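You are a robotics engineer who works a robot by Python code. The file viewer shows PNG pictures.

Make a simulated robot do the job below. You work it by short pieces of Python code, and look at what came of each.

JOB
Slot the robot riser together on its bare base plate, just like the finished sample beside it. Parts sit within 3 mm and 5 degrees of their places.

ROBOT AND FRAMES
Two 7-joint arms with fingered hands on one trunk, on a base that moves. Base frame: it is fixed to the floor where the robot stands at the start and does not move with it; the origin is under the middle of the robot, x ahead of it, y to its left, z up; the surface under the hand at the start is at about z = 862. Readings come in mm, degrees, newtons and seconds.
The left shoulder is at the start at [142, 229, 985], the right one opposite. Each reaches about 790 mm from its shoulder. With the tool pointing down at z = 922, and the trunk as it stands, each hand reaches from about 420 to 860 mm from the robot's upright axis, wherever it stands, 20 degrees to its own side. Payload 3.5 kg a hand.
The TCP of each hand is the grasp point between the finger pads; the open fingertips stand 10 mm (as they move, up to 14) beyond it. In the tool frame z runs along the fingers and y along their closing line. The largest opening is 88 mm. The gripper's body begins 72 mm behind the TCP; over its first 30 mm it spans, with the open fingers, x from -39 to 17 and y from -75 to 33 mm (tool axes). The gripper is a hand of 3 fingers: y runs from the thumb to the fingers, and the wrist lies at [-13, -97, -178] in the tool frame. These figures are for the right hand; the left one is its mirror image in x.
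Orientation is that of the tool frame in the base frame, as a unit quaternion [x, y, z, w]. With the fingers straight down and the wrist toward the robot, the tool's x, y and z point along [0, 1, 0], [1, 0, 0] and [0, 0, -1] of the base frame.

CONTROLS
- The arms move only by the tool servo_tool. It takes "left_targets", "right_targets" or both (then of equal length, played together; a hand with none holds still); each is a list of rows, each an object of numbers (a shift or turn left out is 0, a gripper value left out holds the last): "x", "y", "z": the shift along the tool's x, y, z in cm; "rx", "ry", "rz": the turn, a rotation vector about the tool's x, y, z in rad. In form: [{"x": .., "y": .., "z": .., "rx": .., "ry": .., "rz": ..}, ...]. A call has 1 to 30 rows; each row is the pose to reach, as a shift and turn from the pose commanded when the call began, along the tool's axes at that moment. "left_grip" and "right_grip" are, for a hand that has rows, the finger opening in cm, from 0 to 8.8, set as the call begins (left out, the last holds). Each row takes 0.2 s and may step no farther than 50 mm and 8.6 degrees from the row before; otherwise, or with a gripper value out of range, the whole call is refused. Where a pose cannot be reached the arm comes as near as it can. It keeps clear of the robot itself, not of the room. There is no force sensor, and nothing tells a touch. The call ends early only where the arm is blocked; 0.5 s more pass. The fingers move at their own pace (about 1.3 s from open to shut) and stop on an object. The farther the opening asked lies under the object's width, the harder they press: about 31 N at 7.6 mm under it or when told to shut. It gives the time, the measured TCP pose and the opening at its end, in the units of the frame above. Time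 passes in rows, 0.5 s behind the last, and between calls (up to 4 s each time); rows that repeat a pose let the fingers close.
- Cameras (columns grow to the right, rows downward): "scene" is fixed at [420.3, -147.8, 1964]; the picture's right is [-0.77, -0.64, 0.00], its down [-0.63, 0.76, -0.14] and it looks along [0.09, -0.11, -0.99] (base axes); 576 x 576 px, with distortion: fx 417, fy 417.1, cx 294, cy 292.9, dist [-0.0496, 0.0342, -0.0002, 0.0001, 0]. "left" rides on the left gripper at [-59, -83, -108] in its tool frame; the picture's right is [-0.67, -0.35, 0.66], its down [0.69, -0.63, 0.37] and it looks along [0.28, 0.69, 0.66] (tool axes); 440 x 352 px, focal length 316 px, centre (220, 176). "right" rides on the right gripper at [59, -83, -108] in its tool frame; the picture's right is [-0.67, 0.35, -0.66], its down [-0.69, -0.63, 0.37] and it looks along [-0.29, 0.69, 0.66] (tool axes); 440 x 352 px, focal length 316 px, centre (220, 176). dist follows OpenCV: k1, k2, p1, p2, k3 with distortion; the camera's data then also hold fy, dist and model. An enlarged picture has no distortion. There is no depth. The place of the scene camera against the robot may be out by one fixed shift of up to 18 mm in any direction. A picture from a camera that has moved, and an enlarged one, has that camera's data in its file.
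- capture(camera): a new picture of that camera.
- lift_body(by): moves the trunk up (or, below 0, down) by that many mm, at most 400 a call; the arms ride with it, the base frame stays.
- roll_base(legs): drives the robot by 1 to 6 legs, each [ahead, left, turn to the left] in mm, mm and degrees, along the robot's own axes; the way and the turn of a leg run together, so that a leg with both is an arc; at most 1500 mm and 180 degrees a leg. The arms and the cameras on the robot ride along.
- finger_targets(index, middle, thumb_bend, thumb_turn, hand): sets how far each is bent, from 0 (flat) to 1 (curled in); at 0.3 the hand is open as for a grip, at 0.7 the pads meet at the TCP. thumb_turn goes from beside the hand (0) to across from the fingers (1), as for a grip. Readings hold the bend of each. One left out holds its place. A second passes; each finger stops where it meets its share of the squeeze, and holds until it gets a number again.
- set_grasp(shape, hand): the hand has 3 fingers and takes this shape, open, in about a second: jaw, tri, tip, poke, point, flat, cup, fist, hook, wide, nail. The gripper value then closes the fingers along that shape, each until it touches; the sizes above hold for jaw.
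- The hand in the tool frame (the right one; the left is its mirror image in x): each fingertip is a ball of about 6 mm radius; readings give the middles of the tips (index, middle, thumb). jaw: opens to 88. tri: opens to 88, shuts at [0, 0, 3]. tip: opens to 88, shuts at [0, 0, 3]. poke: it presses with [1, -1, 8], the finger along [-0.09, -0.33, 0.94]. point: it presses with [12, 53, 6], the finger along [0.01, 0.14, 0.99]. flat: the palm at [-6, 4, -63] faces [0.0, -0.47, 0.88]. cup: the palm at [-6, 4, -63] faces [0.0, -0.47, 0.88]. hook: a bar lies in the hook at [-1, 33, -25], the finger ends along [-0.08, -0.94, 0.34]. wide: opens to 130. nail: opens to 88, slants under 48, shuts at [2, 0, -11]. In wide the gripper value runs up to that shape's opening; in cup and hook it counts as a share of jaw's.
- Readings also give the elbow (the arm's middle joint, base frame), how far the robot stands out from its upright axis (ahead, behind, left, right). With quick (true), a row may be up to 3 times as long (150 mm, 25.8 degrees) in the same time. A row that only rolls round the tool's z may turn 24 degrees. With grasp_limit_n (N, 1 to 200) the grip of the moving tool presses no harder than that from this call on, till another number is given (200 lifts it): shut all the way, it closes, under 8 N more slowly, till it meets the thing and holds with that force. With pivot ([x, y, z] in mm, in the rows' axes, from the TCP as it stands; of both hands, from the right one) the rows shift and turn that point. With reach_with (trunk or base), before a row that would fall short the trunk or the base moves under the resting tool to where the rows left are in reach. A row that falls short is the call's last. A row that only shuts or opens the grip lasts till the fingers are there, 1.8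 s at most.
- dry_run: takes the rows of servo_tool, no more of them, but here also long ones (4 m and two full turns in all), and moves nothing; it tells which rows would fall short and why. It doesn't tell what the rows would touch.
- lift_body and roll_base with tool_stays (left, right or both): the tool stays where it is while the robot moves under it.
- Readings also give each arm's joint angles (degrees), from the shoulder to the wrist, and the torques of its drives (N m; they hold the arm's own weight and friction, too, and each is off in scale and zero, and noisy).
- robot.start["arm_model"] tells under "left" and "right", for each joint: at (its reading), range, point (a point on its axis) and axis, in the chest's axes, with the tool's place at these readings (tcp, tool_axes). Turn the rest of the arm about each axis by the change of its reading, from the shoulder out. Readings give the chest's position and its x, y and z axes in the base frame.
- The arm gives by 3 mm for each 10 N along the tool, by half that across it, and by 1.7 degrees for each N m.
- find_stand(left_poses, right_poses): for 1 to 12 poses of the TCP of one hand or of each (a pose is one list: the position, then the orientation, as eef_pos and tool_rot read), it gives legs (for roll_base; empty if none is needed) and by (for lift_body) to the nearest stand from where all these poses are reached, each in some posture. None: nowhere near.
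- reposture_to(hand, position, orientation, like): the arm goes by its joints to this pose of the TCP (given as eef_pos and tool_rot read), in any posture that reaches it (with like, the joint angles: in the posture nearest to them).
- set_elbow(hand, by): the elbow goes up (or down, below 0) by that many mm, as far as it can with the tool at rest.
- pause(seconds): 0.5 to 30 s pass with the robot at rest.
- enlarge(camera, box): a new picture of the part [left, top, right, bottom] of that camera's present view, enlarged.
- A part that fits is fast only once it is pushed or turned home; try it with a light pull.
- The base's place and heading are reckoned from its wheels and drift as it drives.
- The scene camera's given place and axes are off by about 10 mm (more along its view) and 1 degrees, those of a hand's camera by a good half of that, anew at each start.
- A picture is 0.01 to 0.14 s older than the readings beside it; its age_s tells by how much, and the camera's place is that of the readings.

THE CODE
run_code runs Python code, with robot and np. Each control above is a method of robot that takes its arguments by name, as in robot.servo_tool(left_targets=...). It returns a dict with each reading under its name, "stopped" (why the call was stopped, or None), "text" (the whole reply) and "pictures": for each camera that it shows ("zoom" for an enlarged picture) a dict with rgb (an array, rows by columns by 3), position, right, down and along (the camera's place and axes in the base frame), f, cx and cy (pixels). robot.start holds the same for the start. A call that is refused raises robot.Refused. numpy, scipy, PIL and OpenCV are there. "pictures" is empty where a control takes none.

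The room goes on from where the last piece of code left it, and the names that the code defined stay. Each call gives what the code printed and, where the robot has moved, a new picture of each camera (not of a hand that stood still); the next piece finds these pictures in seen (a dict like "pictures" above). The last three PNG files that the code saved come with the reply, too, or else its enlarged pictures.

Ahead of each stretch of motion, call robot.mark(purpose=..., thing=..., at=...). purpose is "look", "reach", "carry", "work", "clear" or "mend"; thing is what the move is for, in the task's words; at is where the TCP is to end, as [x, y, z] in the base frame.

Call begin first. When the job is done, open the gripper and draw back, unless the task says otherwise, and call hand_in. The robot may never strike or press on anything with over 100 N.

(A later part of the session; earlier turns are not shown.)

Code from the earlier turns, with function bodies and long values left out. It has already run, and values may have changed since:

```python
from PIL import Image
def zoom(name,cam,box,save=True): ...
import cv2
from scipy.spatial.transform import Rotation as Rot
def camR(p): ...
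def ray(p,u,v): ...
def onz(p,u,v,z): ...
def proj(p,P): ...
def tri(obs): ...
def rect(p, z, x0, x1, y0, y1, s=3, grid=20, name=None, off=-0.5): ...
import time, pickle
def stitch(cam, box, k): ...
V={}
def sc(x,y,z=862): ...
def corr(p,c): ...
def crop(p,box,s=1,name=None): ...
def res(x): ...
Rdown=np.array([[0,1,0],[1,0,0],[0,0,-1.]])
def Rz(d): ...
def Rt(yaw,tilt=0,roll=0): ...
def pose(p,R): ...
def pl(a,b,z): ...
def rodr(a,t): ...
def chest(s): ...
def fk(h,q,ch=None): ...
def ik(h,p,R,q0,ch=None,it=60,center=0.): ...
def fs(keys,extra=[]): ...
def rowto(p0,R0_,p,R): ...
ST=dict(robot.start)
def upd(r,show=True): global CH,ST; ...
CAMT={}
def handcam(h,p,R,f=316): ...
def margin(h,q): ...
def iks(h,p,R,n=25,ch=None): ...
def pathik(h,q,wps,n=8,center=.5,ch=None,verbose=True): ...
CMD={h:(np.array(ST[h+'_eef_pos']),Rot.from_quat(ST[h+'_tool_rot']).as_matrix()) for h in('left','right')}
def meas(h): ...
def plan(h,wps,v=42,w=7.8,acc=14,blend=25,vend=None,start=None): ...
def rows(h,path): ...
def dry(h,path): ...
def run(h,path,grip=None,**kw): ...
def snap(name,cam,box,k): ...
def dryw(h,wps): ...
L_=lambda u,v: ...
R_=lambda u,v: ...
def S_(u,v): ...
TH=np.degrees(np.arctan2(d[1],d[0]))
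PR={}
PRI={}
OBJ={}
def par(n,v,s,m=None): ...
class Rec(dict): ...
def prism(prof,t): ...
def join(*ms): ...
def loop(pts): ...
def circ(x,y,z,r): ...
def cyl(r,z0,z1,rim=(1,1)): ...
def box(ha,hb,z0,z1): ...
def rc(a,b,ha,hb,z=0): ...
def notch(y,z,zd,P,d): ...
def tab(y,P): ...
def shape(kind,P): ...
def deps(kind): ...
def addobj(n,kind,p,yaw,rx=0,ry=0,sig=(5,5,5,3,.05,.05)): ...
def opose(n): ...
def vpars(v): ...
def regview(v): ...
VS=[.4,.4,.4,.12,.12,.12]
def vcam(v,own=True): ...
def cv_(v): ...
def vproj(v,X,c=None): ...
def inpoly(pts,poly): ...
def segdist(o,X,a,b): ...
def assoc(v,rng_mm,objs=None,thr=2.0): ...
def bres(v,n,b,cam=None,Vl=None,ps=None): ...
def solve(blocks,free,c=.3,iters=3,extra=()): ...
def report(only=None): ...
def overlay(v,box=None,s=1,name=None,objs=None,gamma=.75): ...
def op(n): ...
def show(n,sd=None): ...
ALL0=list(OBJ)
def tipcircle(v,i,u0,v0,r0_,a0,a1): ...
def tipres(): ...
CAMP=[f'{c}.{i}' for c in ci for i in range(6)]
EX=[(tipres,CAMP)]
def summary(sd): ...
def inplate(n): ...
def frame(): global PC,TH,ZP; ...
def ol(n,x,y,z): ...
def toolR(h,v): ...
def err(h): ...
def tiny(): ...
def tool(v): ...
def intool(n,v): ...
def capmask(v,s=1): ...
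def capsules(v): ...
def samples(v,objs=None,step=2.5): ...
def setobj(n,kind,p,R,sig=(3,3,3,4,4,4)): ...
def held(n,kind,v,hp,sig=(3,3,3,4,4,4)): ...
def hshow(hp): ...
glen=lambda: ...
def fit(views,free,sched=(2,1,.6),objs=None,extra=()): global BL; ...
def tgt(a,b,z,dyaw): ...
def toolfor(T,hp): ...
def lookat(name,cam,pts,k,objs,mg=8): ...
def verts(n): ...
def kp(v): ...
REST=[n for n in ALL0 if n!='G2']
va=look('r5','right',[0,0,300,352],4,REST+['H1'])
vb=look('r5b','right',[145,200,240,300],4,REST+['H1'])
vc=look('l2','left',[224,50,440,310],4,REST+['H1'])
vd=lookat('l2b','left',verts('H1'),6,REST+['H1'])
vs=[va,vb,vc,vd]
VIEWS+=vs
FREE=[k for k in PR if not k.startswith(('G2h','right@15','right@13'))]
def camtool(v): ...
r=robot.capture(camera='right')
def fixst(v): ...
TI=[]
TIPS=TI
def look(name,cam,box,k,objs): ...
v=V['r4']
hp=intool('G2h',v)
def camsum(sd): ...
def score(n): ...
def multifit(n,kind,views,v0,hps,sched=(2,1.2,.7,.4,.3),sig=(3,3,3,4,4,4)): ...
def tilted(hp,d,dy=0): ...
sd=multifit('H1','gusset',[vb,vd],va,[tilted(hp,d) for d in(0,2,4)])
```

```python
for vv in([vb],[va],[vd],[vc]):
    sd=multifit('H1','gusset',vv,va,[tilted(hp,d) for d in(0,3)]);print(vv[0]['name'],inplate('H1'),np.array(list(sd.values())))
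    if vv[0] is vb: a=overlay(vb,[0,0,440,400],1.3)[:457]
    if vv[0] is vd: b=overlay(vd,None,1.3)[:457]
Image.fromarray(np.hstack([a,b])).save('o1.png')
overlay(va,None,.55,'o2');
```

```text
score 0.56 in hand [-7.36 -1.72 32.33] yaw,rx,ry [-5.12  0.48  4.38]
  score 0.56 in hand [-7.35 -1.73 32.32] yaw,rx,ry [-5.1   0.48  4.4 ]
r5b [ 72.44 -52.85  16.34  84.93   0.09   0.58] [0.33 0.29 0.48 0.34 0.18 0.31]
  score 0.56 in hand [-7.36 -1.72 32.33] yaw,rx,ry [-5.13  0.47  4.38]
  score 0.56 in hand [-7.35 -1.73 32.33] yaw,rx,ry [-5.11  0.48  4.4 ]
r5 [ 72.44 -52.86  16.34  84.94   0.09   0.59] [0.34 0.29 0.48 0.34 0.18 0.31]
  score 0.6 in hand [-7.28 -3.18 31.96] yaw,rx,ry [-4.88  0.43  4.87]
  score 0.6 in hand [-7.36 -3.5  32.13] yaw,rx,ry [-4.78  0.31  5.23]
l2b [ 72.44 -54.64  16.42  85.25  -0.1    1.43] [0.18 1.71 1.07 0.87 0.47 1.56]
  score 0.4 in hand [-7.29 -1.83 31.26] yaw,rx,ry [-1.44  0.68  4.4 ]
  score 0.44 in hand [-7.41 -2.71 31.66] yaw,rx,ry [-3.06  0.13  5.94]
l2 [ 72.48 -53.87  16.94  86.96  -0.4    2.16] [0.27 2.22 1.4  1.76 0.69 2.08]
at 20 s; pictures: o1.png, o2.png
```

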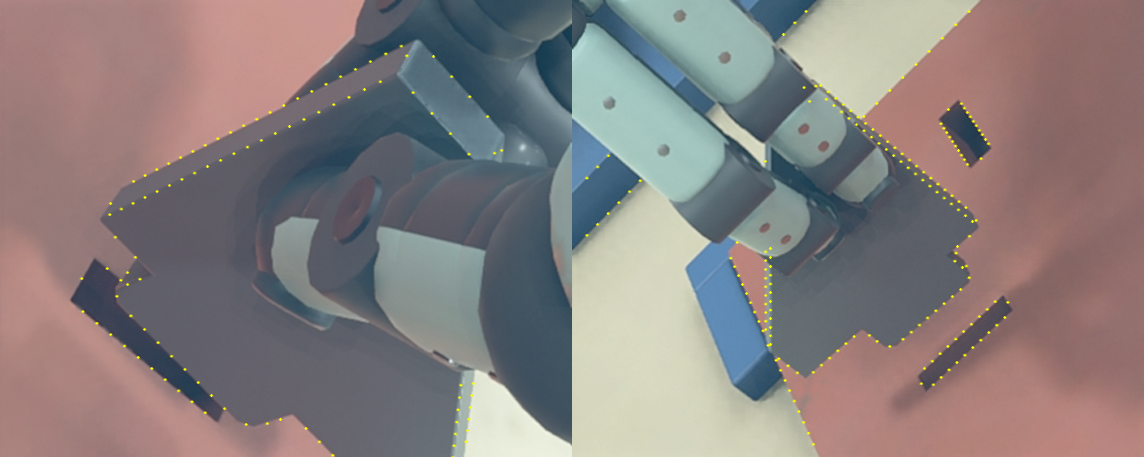

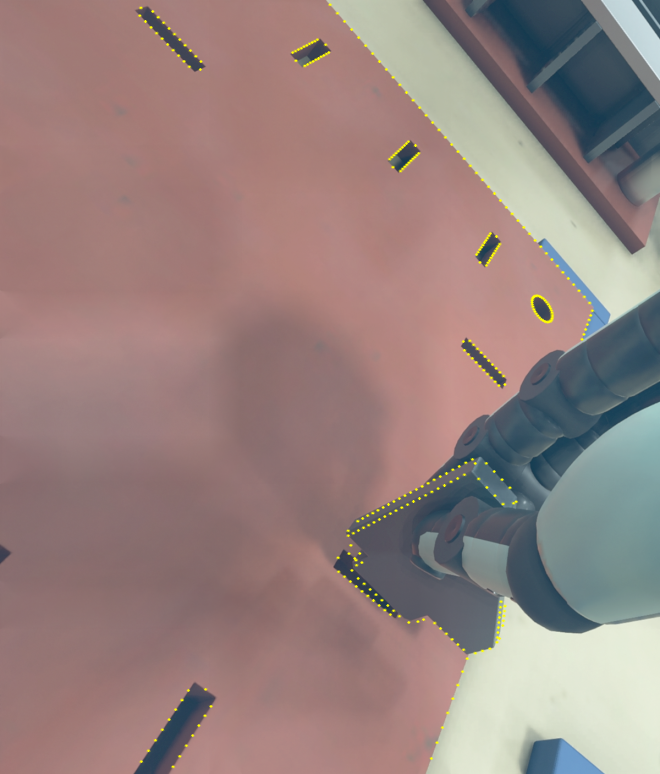

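```python
print(ST['right_fingertips'],ST['right_bend'])
sd=multifit('H1','gusset',[vb,vd],va,[(np.array([-7.4,-2,32.3]),Rdown@Rot.from_euler('ZXY',[y,.5,t],degrees=True).as_matrix()) for y,t in((-5,4.5),(-6,6),(-7,5))],sched=(1,.7,.4,.3));print(inplate('H1'))
for v,n,b in BL:
    d={}
    for a_,b_,r_ in zip(b['a'],b['b'],b['r']): d.setdefault((int(a_),int(b_)),[]).append(round(float(r_),2))
    print(v['name'],b['nall'],d)
im=overlay(vb,[40,10,400,400],2.4,objs=['H1'],gamma=.6);Image.fromarray(im).save('o1.png')
```

```text
[[4.9, 5.3, 2.3], [-8.2, 5.1, 3.2], [1.3, -5.4, 1.2]] [0.7, 0.7, 0.72, 1.0]
  score 0.45 in hand [-7.01 -2.2  31.55] yaw,rx,ry [-5.41  0.54  4.04]
  score 0.45 in hand [-7.07 -2.12 31.67] yaw,rx,ry [-5.35  0.53  4.08]
  score 0.47 in hand [-7.04 -2.23 31.56] yaw,rx,ry [-5.67  0.5   4.02]
[ 72.11 -53.4   17.06  84.38   0.15   0.21]
r5b 78 {(0, 1): [-0.3, -0.27, -0.25, -0.23, -0.21], (1, 2): [-0.3], (2, 3): [-0.17], (3, 4): [0.04, 0.0, -0.01, 0.01, 0.01, 0.09], (4, 5): [0.07], (5, 6): [-0.26], (6, 7): [-0.06, -0.02], (7, 8): [0.02, 0.03, 0.04, 0.05, 0.06, 0.07, 0.07, 0.11, 0.12, 0.04, 0.05, 0.04, 0.06, 0.05, 0.08, 0.1, 0.12], (8, 9): [-0.07, -0.08, -0.03], (9, 10): [-0.03, -0.01, -0.03, -0.01, -0.07, -0.1, 0.28], (10, 0): [-0.36, -0.34], (18, 19): [-0.14, -0.14, -0.14, -0.13, -0.13, -0.12, -0.12, -0.12, -0.11, -0.11, -0.13, -0.07, -0.06, -0.06, -0.05, 0.02, 0.0], (19, 20): [-0.01, 0.02, 0.03], (20, 21): [-0.02, -0.09, -0.09, -0.1, -0.1, -0.11], (5, 16): [0.01], (7, 18): [-0.06], (8, 19): [0.1], (9, 20): [-0.1], (10, 21): [0.07]}
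l2b 75 {(7, 8): [0.15, 0.15, 0.14, 0.14, 0.14, 0.13, 0.14, 0.13, 0.14, 0.15, 0.12, 0.14, 0.14, 0.15, 0.15, 0.12, 0.11], (9, 10): [0.23, -0.02, -0.0, -0.01, -0.04, -0.03, -0.04, -0.02], (11, 12): [0.08, 0.11, 0.12, 0.13, 0.13], (12, 13): [0.07], (13, 14): [0.1], (14, 15): [0.11, 0.13, 0.16, 0.16, 0.19, 0.18], (15, 16): [0.13], (16, 17): [0.34], (17, 18): [0.17, 0.2], (18, 19): [-0.15, -0.17, 0.02, -0.01, 0.05, 0.05, 0.02, -0.07, -0.17, -0.19, -0.49, 0.1, -0.33, 0.24], (20, 21): [0.27, -0.08, 0.07, 0.07, 0.12, 0.12, 0.07, 0.06, 0.13], (21, 11): [0.08, 0.01, 0.02], (5, 16): [-0.13], (7, 18): [-0.24], (8, 19): [-0.32], (10, 21): [-0.18]}
at 20 s; pictures: o1.png
```

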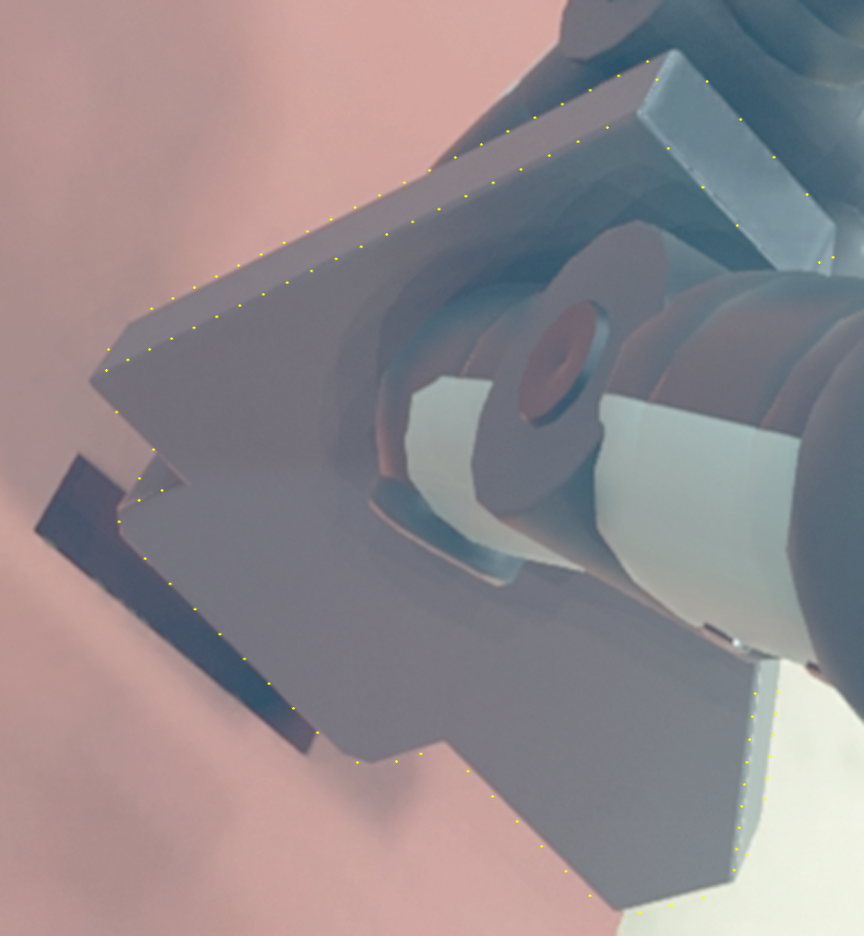

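```python
def corrected(h,n,T):
    p,R=opose(n);D=T[1]@R.T;pc,Rc=CMD[h];return T[0]+D@(pc-p),D@Rc
hp=intool('H1',va)
c=corrected('right','H1',tgt(72.5,-50,10.5,90))
r=run('right',plan('right',[(c[0],c[1],14)]));print(ST['right_fingertips'])
NV=[10]
def measure(kind,hp,objs,rboxes,lpts=None,lbox=[250,60,440,290],scene=None,multi=None,hand='right',verbose=True):
    """pictures of the held part and the plate; returns the name of the fitted part"""
    NV[0]+=1;i=NV[0];n=f'H{i}';o=list(objs);other='left' if hand=='right' else 'right'
    rv=[look(f'{hand[0]}{i}_{j}',hand,b,k,o) for j,(b,k) in enumerate(rboxes)]
    lv=[look(f'{other[0]}{i}',other,lbox,4,o)] if lbox else []
    held(n,kind,rv[0],hp)
    if lbox: lv.append(lookat(f'{other[0]}{i}b',other,verts(n) if lpts is None else lpts,6,o))
    sv=[lookat(f's{i}','scene',verts(n),6,o,mg=4)] if scene else []
    vs=rv+lv+sv
    for v in vs: v['objs']=o+[n]
    ks=kp(rv[0])+(kp(lv[0]) if lv else []);ref=[x for x in o if x=='plate' or x.endswith('@')]
    fit(rv+lv,ks,(2,1,.5),objs=ref)
    import io,contextlib
    with contextlib.redirect_stdout(io.StringIO()): multifit(n,kind,vs,rv[0],multi or [hp])
    sd=fit(vs,op(n)+ks,(.5,.35),objs=ref+[n])
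    if verbose: report([n,'plate'])
    print(n,'in plate',inplate(n),'sd',np.array([sd[k] for k in op(n)]),'score',round(score(n),2));hshow(intool(n,rv[0]))
    global MV;MV=vs;return n,intool(n,rv[0])
def sheet(n,views=None,h=420,name='o1',mg=25,objs=None):
    ims=[]
    for v in views or MV:
        uv=vproj(v,verts(n))[0];H,W=v['rgb'].shape[:2];lo=np.clip(uv.min(0)-mg,0,[W,H]);hi=np.clip(uv.max(0)+mg,0,[W,H])
        if (hi-lo).min()<30: continue
        s=min(h/(hi[1]-lo[1]),700/(hi[0]-lo[0]));im=overlay(v,[*lo,*hi],s,objs=objs)[:h];ims.append(np.pad(im,((0,h-len(im)),(0,4),(0,0))))
    Image.fromarray(np.hstack(ims)).save(name+'.png')
RG=[([0,0,300,352],3)]
n,hp=measure('gusset',hp,REST,[([0,0,290,352],3),([135,200,245,300],4)]);sheet(n,[MV[1],MV[3]])
```

```text
right t 20.5 pos [ 478.8 -165.4  900.2] err [ 0.3  -0.58  2.69] [-0.07 -0.18  0.05] open 0.0 q [41.9, 47.4, -31.8, 94.4, 114.8, -86.5, -26.6]
[[4.9, 5.3, 2.3], [-12.1, 4.1, 2.8], [1.3, -5.4, 1.2]]
r11_0 plate:181/182:0.06 H11:77/77:0.06
r11_1 plate:10/10:0.01 H11:74/74:0.06
l11 plate:436/437:0.04 H11:41/55:0.13
l11b plate:51/51:0.03 H11:59/74:0.11
H11 in plate [ 71.21 -49.66  10.42  87.37  -0.79  -0.22] sd [0.09 0.1  0.1  0.26 0.14 0.21] score 0.49
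in hand [-7.22 -2.56 31.63] yaw,rx,ry [-8.51 -0.23  3.57]
at 21 s; pictures: scene, right, o1.png
```

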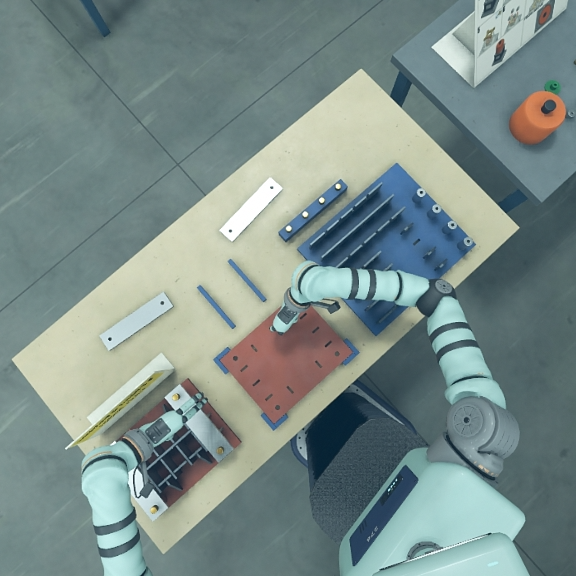

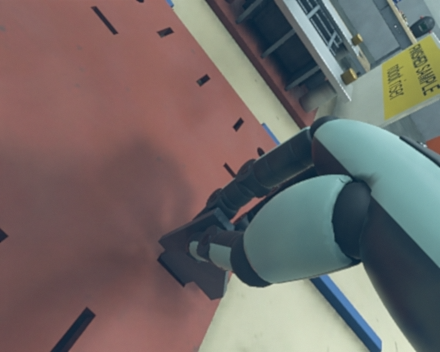

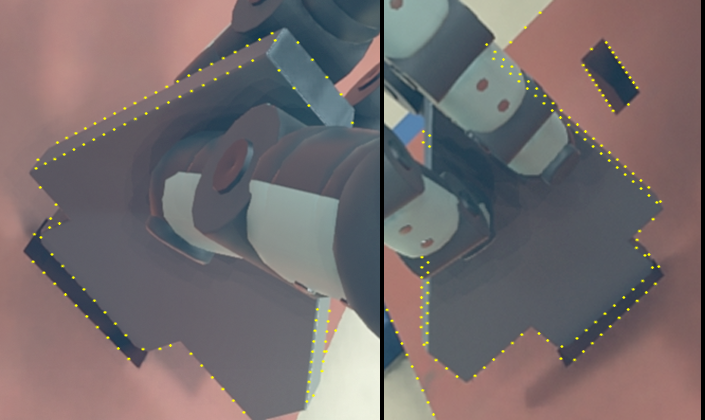

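```python
path=[corrected('right',n,tgt(72.5,-50,z,90+.5)) for z in(10.2,9.5,7.5,5,3)]
r=run('right',path);print(ST['right_fingertips'])
n,hp=measure('gusset',hp,REST,[([0,0,290,352],3),([135,200,245,300],4)]);sheet(n,[MV[1],MV[3]])
```

```text
right t 21.9 pos [ 479.7 -165.3  892.4] err [-0.36  0.42  2.21] [-0.1  -0.18 -0.19] open 0.0 q [43.0, 46.3, -32.6, 91.0, 117.2, -88.8, -30.0]
[[4.9, 5.3, 2.3], [-7.2, 5.5, 3.1], [1.9, -6.4, 2.2]]
r12_0 plate:168/170:0.05 H12:68/68:0.06
r12_1 plate:11/11:0.03 H12:68/68:0.05
l12 plate:435/435:0.04 H12:56/57:0.14
l12b plate:50/50:0.03 H12:48/57:0.10
H12 in plate [ 72.24 -49.67   2.33  91.91   0.75   0.84] sd [0.11 0.14 0.14 0.27 0.15 0.25] score 0.51
in hand [-6.27 -2.58 32.01] yaw,rx,ry [-7.12  0.72  4.43]
at 22 s; pictures: scene, right, o1.png
```

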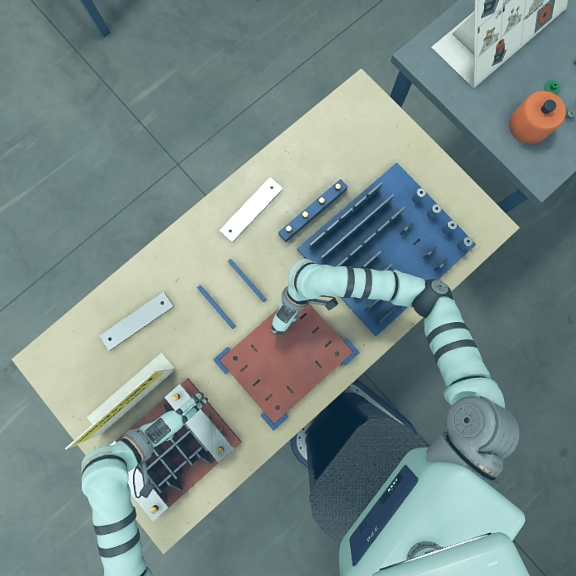

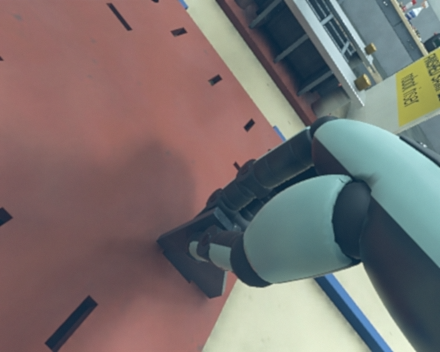

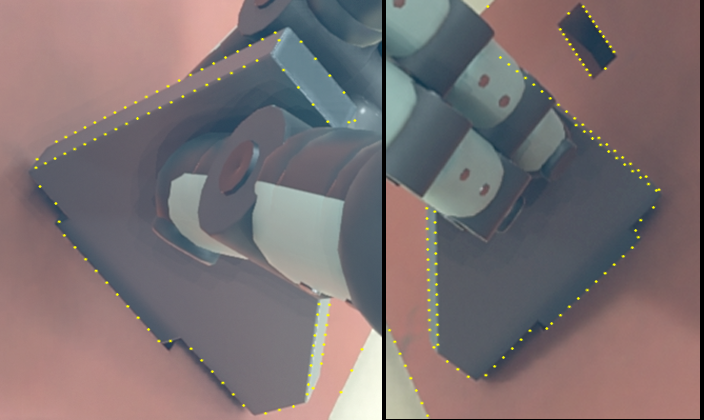

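```python
robot.mark(purpose='work',thing='gusset (press home)',at=(CMD['right'][0]-[0,0,3]).tolist())
path=[corrected('right',n,tgt(72.4,-49.9,z,90+.7)) for z in(.5,-1.5)]
r=run('right',path);print(ST['right_fingertips'],ST['right_joint torques'])
n,hp=measure('gusset',hp,REST,[([0,0,290,352],3),([135,200,245,300],4)]);sheet(n,[MV[1],MV[3]])
```

```text
right t 22.5 pos [ 479.9 -165.5  891.7] err [0.14 0.69 5.44] [-0.14 -0.09  0.2 ] open 0.0 q [41.8, 46.2, -31.9, 91.6, 116.0, -87.2, -30.6]
[[4.9, 5.3, 2.3], [-8.3, 5.1, 3.3], [1.6, -4.3, 1.9]] [7.03, 4.07, 3.19, 1.29, 0.06, 0.25, -0.03]
r13_0 plate:163/163:0.06 H13:68/68:0.05
r13_1 plate:11/11:0.01 H13:68/68:0.05
l13 plate:433/434:0.04 H13:55/59:0.23
l13b plate:49/49:0.02 H13:48/59:0.08
H13 in plate [ 72.85 -49.61   0.    91.    -0.08  -0.22] sd [0.11 0.13 0.13 0.26 0.14 0.25] score 0.5
in hand [-6.77 -2.32 31.85] yaw,rx,ry [-7.01  0.55  4.17]
at 23 s; pictures: scene, o1.png
```

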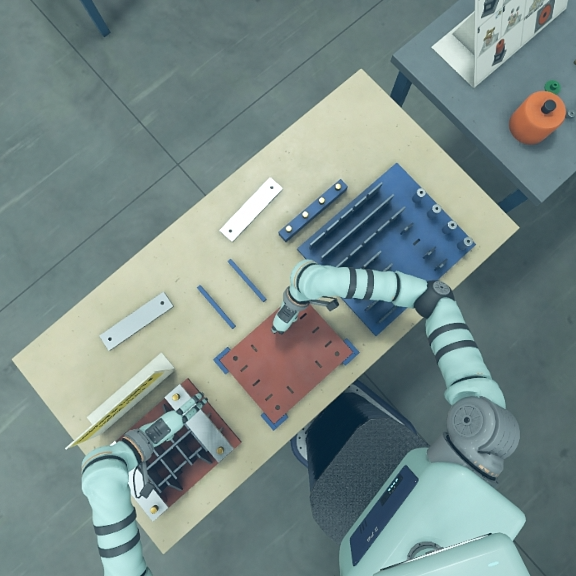

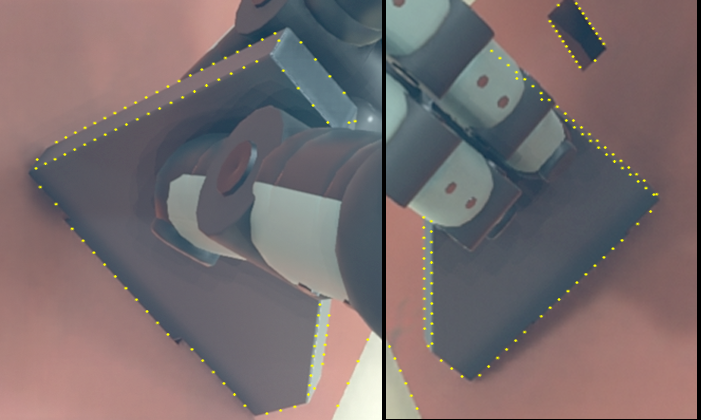

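```python
setobj('GFR@','gusset',*opose(n),sig=(.5,.5,.1,1.5,.2,.5))
REST=[x for x in ALL0 if x!='G2']+['GFR@']
p,R=CMD['right']
g=ol('G4',-.3,2.5,27);R4=Rt(TH+180);e=np.array([0,0,2.])
path=[(p+[0,0,1],R)]*2+plan('right',[(p+[0,0,65],R,25),([390,-360,975],Rt(TH+128)),(g-e+[0,0,70],R4),(g-e+[0,0,8],R4,18)],start=(p+[0,0,1],R))
ok=dry('right',path)
q=ST['right_joint angles']
for i,(a,b) in enumerate(path):
    q,er=ik('right',a,b,q,center=.1)
    if i%4==0 or i==len(path)-1: print(a.round(0),q.round(0),round(er,1),fk('right',q)[2][3].round(0))
tiny()
```

```text
dry 22 right hand would fall short: row 13, 14, 15, 16, 17, 18 (row 13: joint 5 at its end (1 is at the shoulder); short by 31.0 mm and 8.0 degrees; another posture of the arm reaches the last pose; with reach_with the robot looks for a place from which the rows are in reach)
[ 480. -166.  887.] [ 41.  45. -31.  90. 116. -88. -31.] 0.0 [ 236. -416. 1029.]
[ 478. -169.  941.] [ 44.  48. -28.  94. 121. -94. -24.] 0.0 [ 245. -424. 1050.]
[ 420. -295.  967.] [  39.   66.  -25.   95.  148. -113.  -41.] 0.0 [ 197. -488. 1102.]
[ 345. -425.  969.] [  27.   87.  -25.   94.  162. -126.  -74.] 23.5 [ 122. -531. 1175.]
[ 266. -538.  957.] [  77.  104. -100.   94.  155. -119. -127.] 0.0 [ 110. -524. 1269.]
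[ 253. -557.  904.] [  59.  100.  -89.   91.  146. -110. -138.] 0.0 [ 117. -528. 1245.]
[ 253. -557.  894.] [  55.   99.  -85.   91.  145. -109. -138.] 0.0 [ 119. -529. 1238.]
at 23 s; pictures: scene, none.png
```

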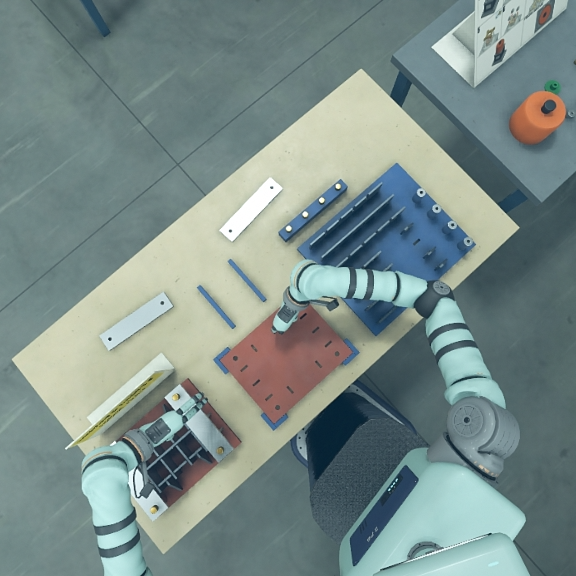

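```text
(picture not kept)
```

```python
for tl,mid,ym in((15,[370,-390,965],135),(22,[350,-400,965],135),(15,[330,-400,965],125)):
    path=[(p+[0,0,1],R)]*2+plan('right',[(p+[0,0,60],R,25),(mid,Rt(TH+ym,tl)),(g-e+[0,0,52],Rt(TH+180,3)),(g-e+[0,0,20],R4,25),(g-e,R4,14)],start=(p+[0,0,1],R))
    ok=dry('right',path)
    if ok: break
tiny()
```

```text
dry 21 every row is in reach
at 23 s; pictures: scene, none.png
```

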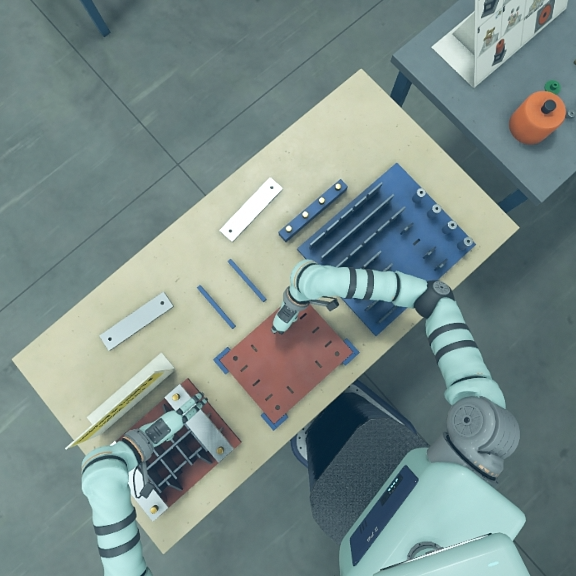

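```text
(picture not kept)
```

```python
def release(h,thing,op_=2.4,up_=60,relief=1):
    p,R=CMD[h];p=p+[0,0,relief];robot.mark(purpose='clear',thing=thing,at=(p+[0,0,up_]).tolist())
    return run(h,[(p,R)]*3+plan(h,[(p+[0,0,up_],R,28)],start=(p,R)),grip=op_)
release('right','gusset')
robot.mark(purpose='reach',thing='gusset',at=g.tolist())
path=plan('right',[([370,-390,965],Rt(TH+135,15)),(g-e+[0,0,52],Rt(TH+180,3)),(g-e+[0,0,20],R4,25),(g-e,R4,14)])
run('right',path)
def graspview(n,objs,boxes=[([0,0,330,352],3)],hand='right',ref=None):
    NV[0]+=1;vs=[look(f'{hand[0]}{NV[0]}_{j}',hand,b,k,objs) for j,(b,k) in enumerate(boxes)]
    sd=fit(vs,kp(vs[0]),(2,1.2,.6,.4),objs=ref);global MV;MV=vs
    print('view corr',np.array([PR[k] for k in kp(vs[0])]),'n',sum(len(b['r']) for v,m,b in BL),'med',np.median(np.concatenate([abs(b['r']) for v,m,b in BL])).round(2),'score',round(score(n),2))
    hp=intool(n,vs[0]);pt,Rt_=tool(vs[0]);print('tool-cmd',pt-CMD[hand][0],np.degrees(Rot.from_matrix(Rt_@CMD[hand][1].T).as_rotvec()));hshow(hp);return hp
hp=graspview('G4',REST);overlay(MV[0],None,.6,'o1');
```

```text
right t 24.3 pos [ 479.1 -165.5  951.1] err [-0.66  0.69  3.84] [-0.14 -0.09  0.2 ] open 23.1 q [46.6, 50.2, -30.4, 96.1, 121.7, -91.5, -22.6]
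right t 28.7 pos [ 252.9 -556.1  885.2] err [-0.17  0.48 -0.38] [ 0.07 -0.09 -0.17] open 23.1 q [4.8, 86.0, -16.9, 89.3, 146.0, -138.6, -115.6]
view corr [ 0.28 -0.29 -0.25  0.02 -0.    0.01] n 100 med 0.18 score 0.12
tool-cmd [-0.89  0.23 -0.1 ] [ 0.03 -0.33 -0.02]
in hand [ 2.62 -1.17 24.9 ] yaw,rx,ry [179.87  -0.08   0.11]
at 29 s; pictures: scene, right, o1.png
```

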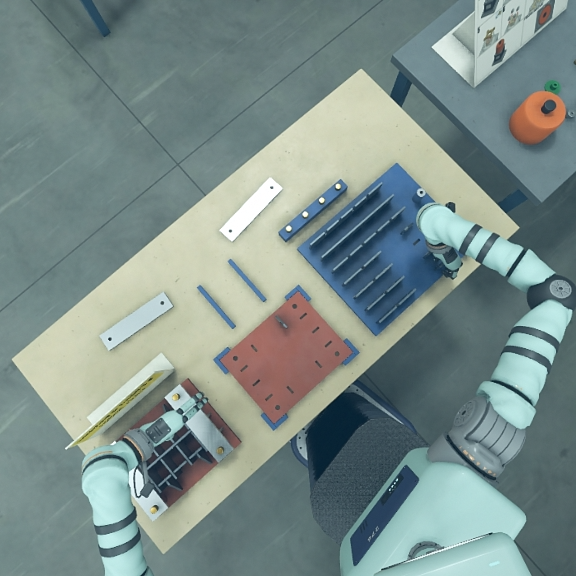

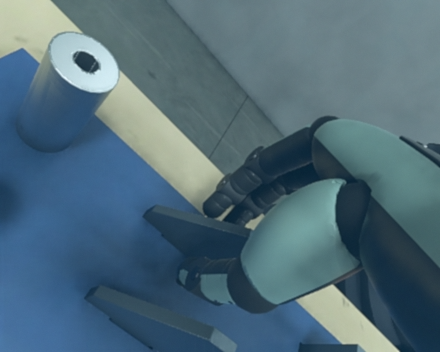

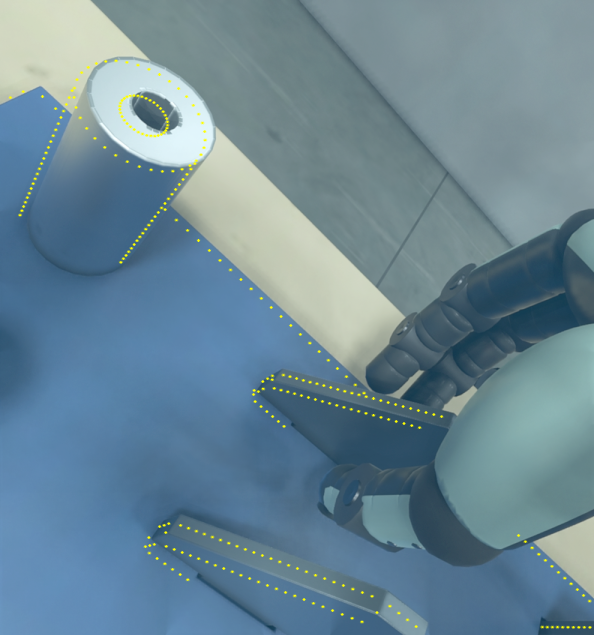

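```python
def gradim(v):
    if '_g' not in v:
        im=cv2.GaussianBlur(v['rgb'].astype(np.float32),(0,0),1.5);gx=cv2.Sobel(im,cv2.CV_32F,1,0)/8;gy=cv2.Sobel(im,cv2.CV_32F,0,1)/8
        v['_g']=np.stack([(gx*gx).sum(2),(gx*gy).sum(2),(gy*gy).sum(2)],-1).astype(np.float32)
    return v['_g']
def coarse(views,objs=None,rg=(4,4,3),st=.5,move='view',axes=None):
    """best translation of the view (or of the objects) by edge strength"""
    D=np.stack(np.meshgrid(*[np.arange(-r,r+.01,st) for r in rg],indexing='ij'),-1).reshape(-1,3)
    if axes is not None: D=D@axes.T
    tot=np.zeros(len(D))
    for v in views:
        G_=gradim(v);cam=vcam(v)
        for n,s in samples(v,objs).items():
            Vw=verts(n);X=Vw[s['a']]+(Vw[s['b']]-Vw[s['a']])*s['t'][:,None]
            if len(X)>120: k=np.linspace(0,len(X)-1,120).astype(int);X=X[k];s={a:b[k] for a,b in s.items()}
            x=((X-cam[0])@cam[1])[None]+((D if move=='obj' else -D)@cam[1])[:,None]
            uv=(x[...,:2]/x[...,2:]*v['f']+[v['cx']-.5,v['cy']-.5]).astype(np.float32)
            g=cv2.remap(G_,uv[...,0],uv[...,1],cv2.INTER_LINEAR);nx,ny=s['n'].T
            m=np.sqrt(np.maximum(g[...,0]*nx*nx+2*g[...,1]*nx*ny+g[...,2]*ny*ny,0));tot+=(np.log1p(m/.7)*s['w']).sum(1)
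    d=D[tot.argmax()]
    if move=='view':
        for i in range(3): PR[f"{views[0]['key']}.{i}"]+=d[i]
    else:
        for n in objs:
            for i,k in enumerate('xyz'): PR[f'{n}.{k}']+=d[i]
    return d
VS[:3]=[.7,.7,.7]
for k in PR:
    if '@' in k and k[-2:] in('.0','.1','.2'): PRI[k]=(0,.7)
for k in kp(MV[0]): PR[k]=0
print(coarse(MV));fit(MV,kp(MV[0]),(1,.6,.4));print(np.array([PR[k] for k in kp(MV[0])]),score('G4'));hshow(intool('G4',MV[0]))
VIEWS+=MV+[V['r11_0'],V['r13_0'],V['l11']]
def globalfit(sched=(.6,.4)):
    objs=set(n for v in VIEWS for n in v['objs']);keys=set(v['key'] for v in VIEWS)
    free=[k for k in PR if '.' not in k or k in CAMP or k.rsplit('.',1)[0] in objs or k.rsplit('.',1)[0] in keys]
    sd=fit(VIEWS,free,sched,extra=EX);camsum(sd);show('plate',sd);print(tipres()*.8);frame();return sd
sd=globalfit();hp=intool('G4',MV[0]);hshow(hp);overlay(MV[0],None,.6,'o1');
```

```text
[ 2.5 -1.  -0.5]
[ 2.32 -1.15 -0.44  0.03 -0.02  0.05] 0.630738020957134
in hand [ 2.1  1.  24.7] yaw,rx,ry [179.83  -0.09   0.13]
scene [ -4.6   14.02 -16.33  -0.18  -0.14   0.44]
right [ 3.05 -4.22 -4.41 -0.55 -0.56  0.43]
left [-0.79 -5.28  7.25  0.68 -0.13 -0.55]
right@0 [-0.68  0.42 -0.15  0.05  0.07 -0.01]
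left@0 [-0.36  0.04  0.14 -0.03  0.04  0.04]
left@7.7 [ 1.29  0.3  -1.26 -0.   -0.03  0.07]
right@10.2 [-0.16 -0.03 -0.45 -0.04  0.03 -0.02]
right@12.0 [-0.55 -0.56  0.29 -0.01 -0.03  0.05]
right@19.6 [-0.87  0.39  0.2   0.03  0.05 -0.02]
left@19.6 [-0.12 -0.17  0.41 -0.03  0.   -0.03]
right@20.5 [-0.36  0.29 -0.3   0.06 -0.04 -0.03]
left@20.5 [-0.19 -0.16  0.46 -0.02  0.02 -0.04]
right@22.5 [ 0.64  0.52 -0.5  -0.02  0.02  0.02]
right@28.7 [ 0.75 -0.69 -0.33 -0.   -0.04  0.01]
plate [ 423.5  -105.56  859.34   -9.42   -0.01    0.01] [0.3  0.27 0.43 0.05 0.03 0.03]
[-0.29  0.54  0.91 -0.34  1.16  0.65  0.77 -1.68  0.24 -0.48  0.19 -1.14]
in hand [ 2.18  0.49 24.37] yaw,rx,ry [179.86  -0.07   0.3 ]
at 29 s; pictures: o1.png
```

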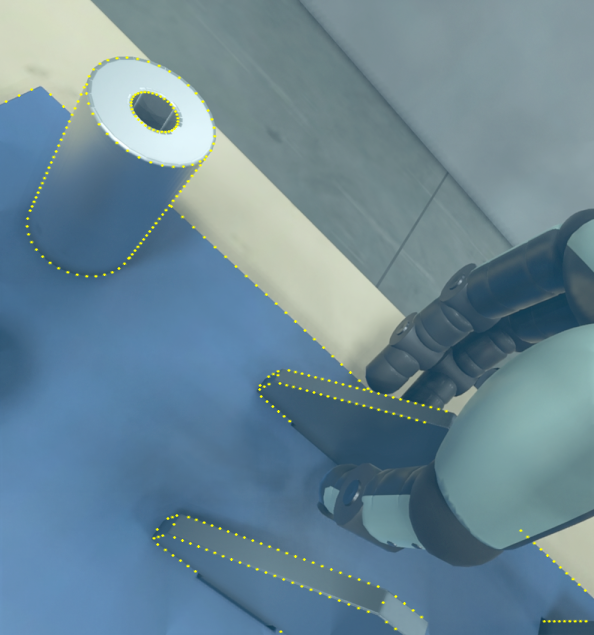

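```python
p,R=CMD['right']
run('right',[(p,R)],grip=0,grasp_limit_n=15);print(ST['right_fingertips'],ST['right_bend'])
robot.mark(purpose='carry',thing='gusset',at=pl(-70,-50,ZP+25).tolist())
run('right',plan('right',[(p+[0,0,14],R,9),(p+[0,0,40],R,25)]));print(ST['right_fingertips'])
REST=[x for x in REST if x!='G4']
def inhand(kind,hp,boxes,objs,hand='right',multi=None):
    NV[0]+=1;n=f'H{NV[0]}';vs=[look(f'{hand[0]}{NV[0]}_{j}',hand,b,k,list(objs)+[n]) for j,(b,k) in enumerate(boxes)]
    sd=multifit(n,kind,vs,vs[0],multi or [tilted(hp,d) for d in(0,3)]);global MV;MV=vs;print('sd',np.array(list(sd.values())));return n,intool(n,vs[0])
n,hp=inhand('gusset',hp,[([140,190,250,278],4)],REST);sheet(n)
```

```text
right t 30.2 pos [ 252.5 -556.5  885.9] err [-0.57  0.08  0.32] [-0.01 -0.16 -0.24] open 0.0 q [4.7, 86.0, -16.8, 89.5, 146.0, -138.4, -115.5]
[[5.8, 3.3, 3.9], [-9.6, 4.8, 1.3], [0.3, -7.8, 3.0]] [0.68, 0.71, 0.7, 1.0]
right t 31.6 pos [ 252.8 -556.2  925.4] err [-0.27  0.38 -0.18] [ 0.07 -0.09 -0.17] open 0.0 q [3.3, 93.4, -15.7, 92.1, 152.5, -137.7, -116.0]
[[2.9, 2.6, 2.0], [-9.1, 5.5, 2.5], [-2.0, -8.1, 3.1]]
  score 0.37 in hand [ 1.6   0.8  25.54] yaw,rx,ry [-179.27   -1.89   -1.98]
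  score 0.39 in hand [ 2.48 -0.21 24.87] yaw,rx,ry [179.94  -1.01  -1.76]
sd [0.89 0.88 1.85 1.04 1.65 0.68]
at 32 s; pictures: scene, right, o1.png
```

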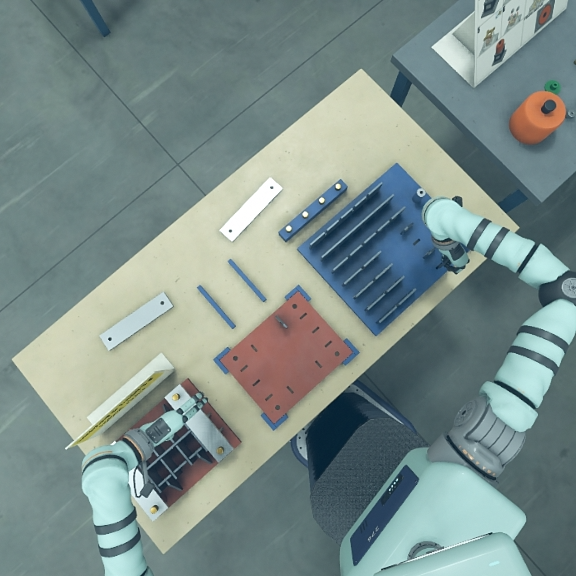

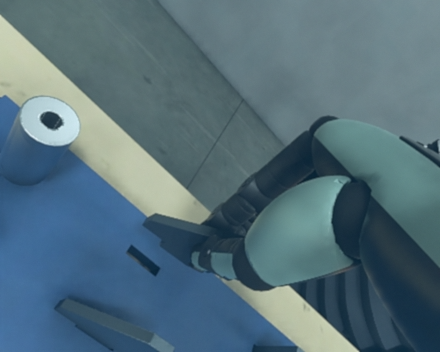

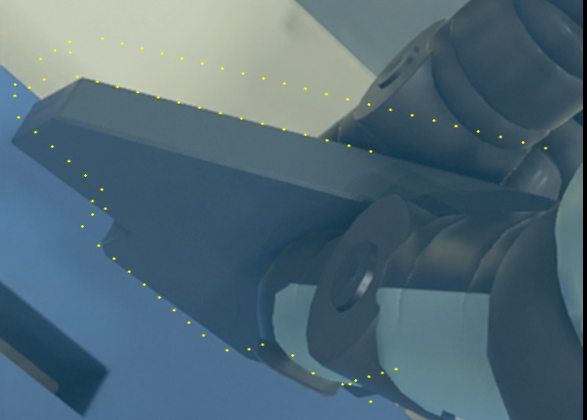

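```python
def cem(n,views,piv,Rax,sig=(1.5,2,1.5,4,2,6),N=2500,it=6,seed=0):
    """coarse 6-axis search; sig: shifts and turns along the axes Rax about piv"""
    rg=np.random.default_rng(seed);sig=np.array(sig,float);data=[];Vw=verts(n)
    for v in views:
        s=samples(v,[n]).get(n)
        if s is None: continue
        X=Vw[s['a']]+(Vw[s['b']]-Vw[s['a']])*s['t'][:,None];k=np.unique(np.linspace(0,len(X)-1,min(len(X),140)).astype(int))
        data.append((v,vcam(v),(X[k]-piv)@Rax,s['n'][k],s['w'][k],np.median(v['f']/s['z'])))
    cache={}
    def ev(Q,bl):
        Rm=Rot.from_rotvec(np.radians(Q[:,3:])).as_matrix();tot=0
        for v,cam,X,nn,w,k in data:
            if (id(v),bl) not in cache:
                G_=gradim(v);m=np.sqrt(G_[...,0]+G_[...,2]);G_=G_*(np.log1p(m/.6)/(m+1e-3))[...,None]**2
                cache[id(v),bl]=cv2.GaussianBlur(G_,(0,0),max(.5,bl*k)) if bl else G_
            x=((np.einsum('qij,nj->qni',Rm,X)+Q[:,None,:3])@Rax.T+piv-cam[0])@cam[1]
            uv=(x[...,:2]/x[...,2:]*v['f']+[v['cx']-.5,v['cy']-.5]).astype(np.float32);g=cv2.remap(cache[id(v),bl],uv[...,0],uv[...,1],cv2.INTER_LINEAR);nx,ny=nn.T
            a=g[...,0]*nx*nx+2*g[...,1]*nx*ny+g[...,2]*ny*ny;b=g[...,0]+g[...,2]-a
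            tot=tot+((np.sqrt(np.maximum(a,0))-np.sqrt(np.maximum(b,0)))*w).sum(1)
        return tot/sum(d[4].sum() for d in data)-.004*((Q/sig)**2).sum(1)
    Q=rg.normal(size=(N*3,6))*sig
    for j,bl in enumerate([.6,.6,.4,.4,.25,.25,.12,.12]):
        s=ev(Q,bl);el=Q[np.argsort(-s)[:60 if j<5 else 25]];best=el[0];C=np.cov(el.T)
        Q=el[rg.integers(len(el),size=N)]+rg.multivariate_normal(np.zeros(6),C*.25+np.diag((sig*.03)**2),N);Q[:len(el)]=el
    p,R=opose(n);D=Rax@Rot.from_rotvec(np.radians(best[3:])).as_matrix()@Rax.T
    setobj(n,OBJ[n],piv+D@(p-piv)+Rax@best[:3],D@R);return s.max()
def findheld(n,kind,views,v0,hp,sig=(1.5,2,1.5,4,2,6),tries=2):
    best=None;pt,Rt_=tool(v0)
    for s in range(tries+1):
        held(n,kind,v0,hp)
        if s<tries: cem(n,views,pt,Rt_,sig,seed=s)
        sd=fit(views,op(n),(.8,.5,.35) if s<tries else (1.5,1,.6,.35),objs=[n]);sc=score(n)
        if best is None or sc>best[0]: best=(sc,{k:PR[k] for k in op(n)},sd)
    PR.update(best[1])
    for k in op(n): PRI[k]=(PR[k],PRI[k][1])
    return best
t=time.time();b=findheld(n,'gusset',MV,MV[0],hp);print(time.time()-t,b[0],np.array(list(b[2].values())));hp=intool(n,MV[0]);hshow(hp);sheet(n)
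```

```text
3.85011887550354 0.6686213256430745 [0.66 0.6  1.38 0.69 1.   0.4 ]
in hand [-0.6  -0.39 25.2 ] yaw,rx,ry [-177.06    2.17    4.5 ]
at 32 s; pictures: o1.png
```

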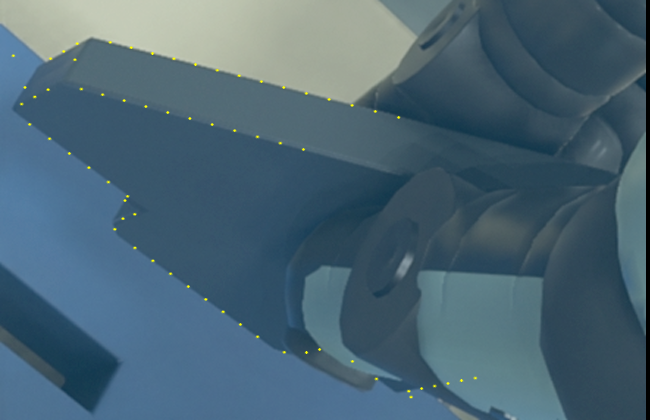

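```python
T=tgt(-72.5,-50,0,-90);pt,Rp=toolfor(T,hp);print(pt)
p,R=CMD['right'];e=np.array([.5,-.5,3])
path=plan('right',[(p+[3,8,28],Rt(TH+176,4)),([335,-390,970],Rt(TH+135,15)),(pt+[0,-25,65],Rp),(pt-e+[0,0,14],Rp,22)])
def measure(kind,hp,objs,rboxes,lpts=None,lbox=[250,60,440,290],scene=None,hand='right',sig=(1.5,2,1.5,4,2,6),verbose=False):
    NV[0]+=1;i=NV[0];n=f'H{i}';o=list(objs);other='left' if hand=='right' else 'right'
    rv=[look(f'{hand[0]}{i}_{j}',hand,b,k,o) for j,(b,k) in enumerate(rboxes)]
    lv=[look(f'{other[0]}{i}',other,lbox,4,o)] if lbox else []
    held(n,kind,rv[0],hp);ref=[x for x in o if x=='plate' or x.endswith('@')]
    if lbox: lv.append(lookat(f'{other[0]}{i}b',other,verts(n) if lpts is None else lpts,6,o))
    sv=[lookat(f's{i}','scene',verts(n),6,o,mg=4)] if scene else []
    vs=rv+lv+sv
    for v in vs: v['objs']=o+[n]
    ks=kp(rv[0])+(kp(lv[0]) if lv else [])
    coarse(rv,ref,(3,3,2));fit(rv+lv,ks,(1.5,.8,.5),objs=ref)
    findheld(n,kind,vs,rv[0],hp,sig)
    sd=fit(vs,op(n)+ks,(.5,.35),objs=ref+[n])
    if verbose: report([n,'plate'])
    pt,Rt_=tool(rv[0])
    print(n,'in plate',inplate(n),'sd',np.array([sd[k] for k in op(n)]),'score',round(score(n),2),round(score('plate'),2),'tool-cmd',pt-CMD[hand][0]);hshow(intool(n,rv[0]))
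    global MV;MV=vs;return n,intool(n,rv[0])
GB=[([0,0,290,352],3),([135,200,245,288],4)]
if dry('right',path):
    run('right',path);print(ST['right_fingertips'],ST['right_elbow'])
    n,hp=measure('gusset',hp,REST,GB);sheet(n,[MV[1],MV[3]])
```

```text
[ 344.56 -140.71  884.44]
dry 18 every row is in reach
right t 36.2 pos [ 344.3 -140.2  895.8] err [0.24 0.01 0.36] [-0.22 -0.01 -0.19] open 0.0 q [36.3, 59.0, -42.5, 127.9, 95.5, -78.3, 8.7]
[[2.9, 6.0, 3.6], [-10.7, 7.2, 1.9], [-0.2, -5.8, 2.5]] [195.5, -470.7, 1060.5]
H16 in plate [-75.07 -50.48  13.59 -93.02  -1.4  -11.15] sd [0.08 0.09 0.11 0.23 0.32 0.24] score 0.57 0.67 tool-cmd [0.23 0.93 1.45]
in hand [ 1.48 -2.27 24.3 ] yaw,rx,ry [179.92   0.37  -6.2 ]
at 36 s; pictures: scene, right, o1.png
```

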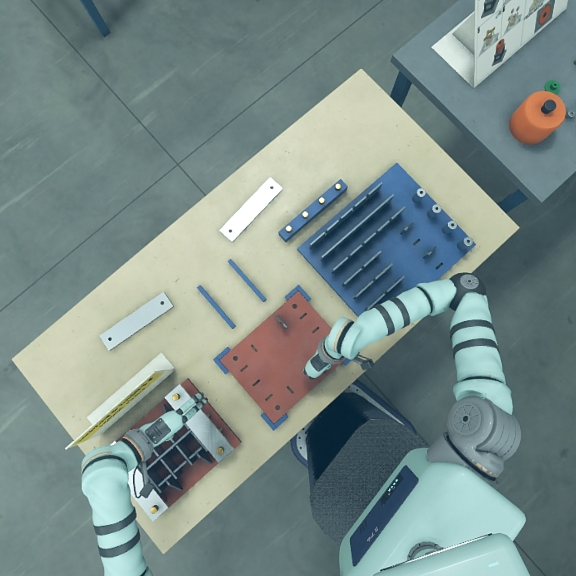

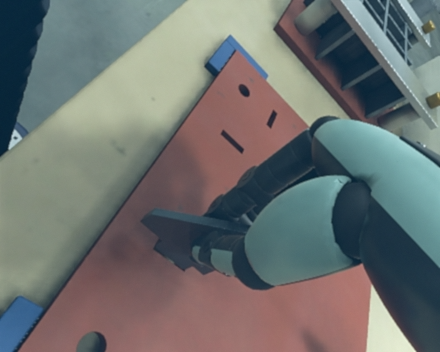

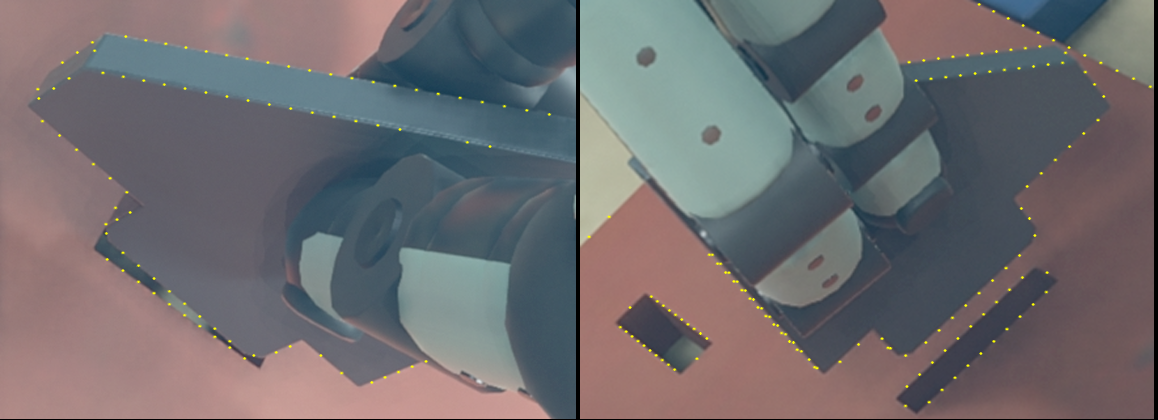

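```python
hp_mid=(np.array([1.5,-1.5,24.4]),Rdown@Rot.from_euler('ZXY',[180,.4,-3],degrees=True).as_matrix())
pt,Rp=toolfor(tgt(-72.5,-50,12,-90),hp_mid);d=tool(MV[0])[0]-CMD['right'][0]
run('right',plan('right',[(pt-d,Rp)]),grip=0,grasp_limit_n=200);print(ST['right_fingertips'],ST['right_bend'])
n,hp=measure('gusset',hp,REST,GB);sheet(n,[MV[1],MV[3]])
```

```text
right t 37.5 pos [ 346.1 -143.4  895.9] err [0.84 0.59 1.56] [-0.05 -0.15 -0.23] open 0.0 q [28.5, 59.6, -35.9, 127.0, 97.8, -71.4, -5.5]
[[5.2, 6.0, 4.3], [-11.6, 7.5, 3.1], [-0.7, -5.4, 2.0]] [0.68, 0.69, 0.71, 1.0]
H17 in plate [-70.95 -52.1   12.98 -85.65  -0.94  -5.33] sd [0.08 0.09 0.1  0.22 0.23 0.24] score 0.56 0.65 tool-cmd [1.25 0.34 2.45]
in hand [ 1.11 -3.06 24.34] yaw,rx,ry [-175.56   -0.9    -8.04]
at 37 s; pictures: scene, right, o1.png
```

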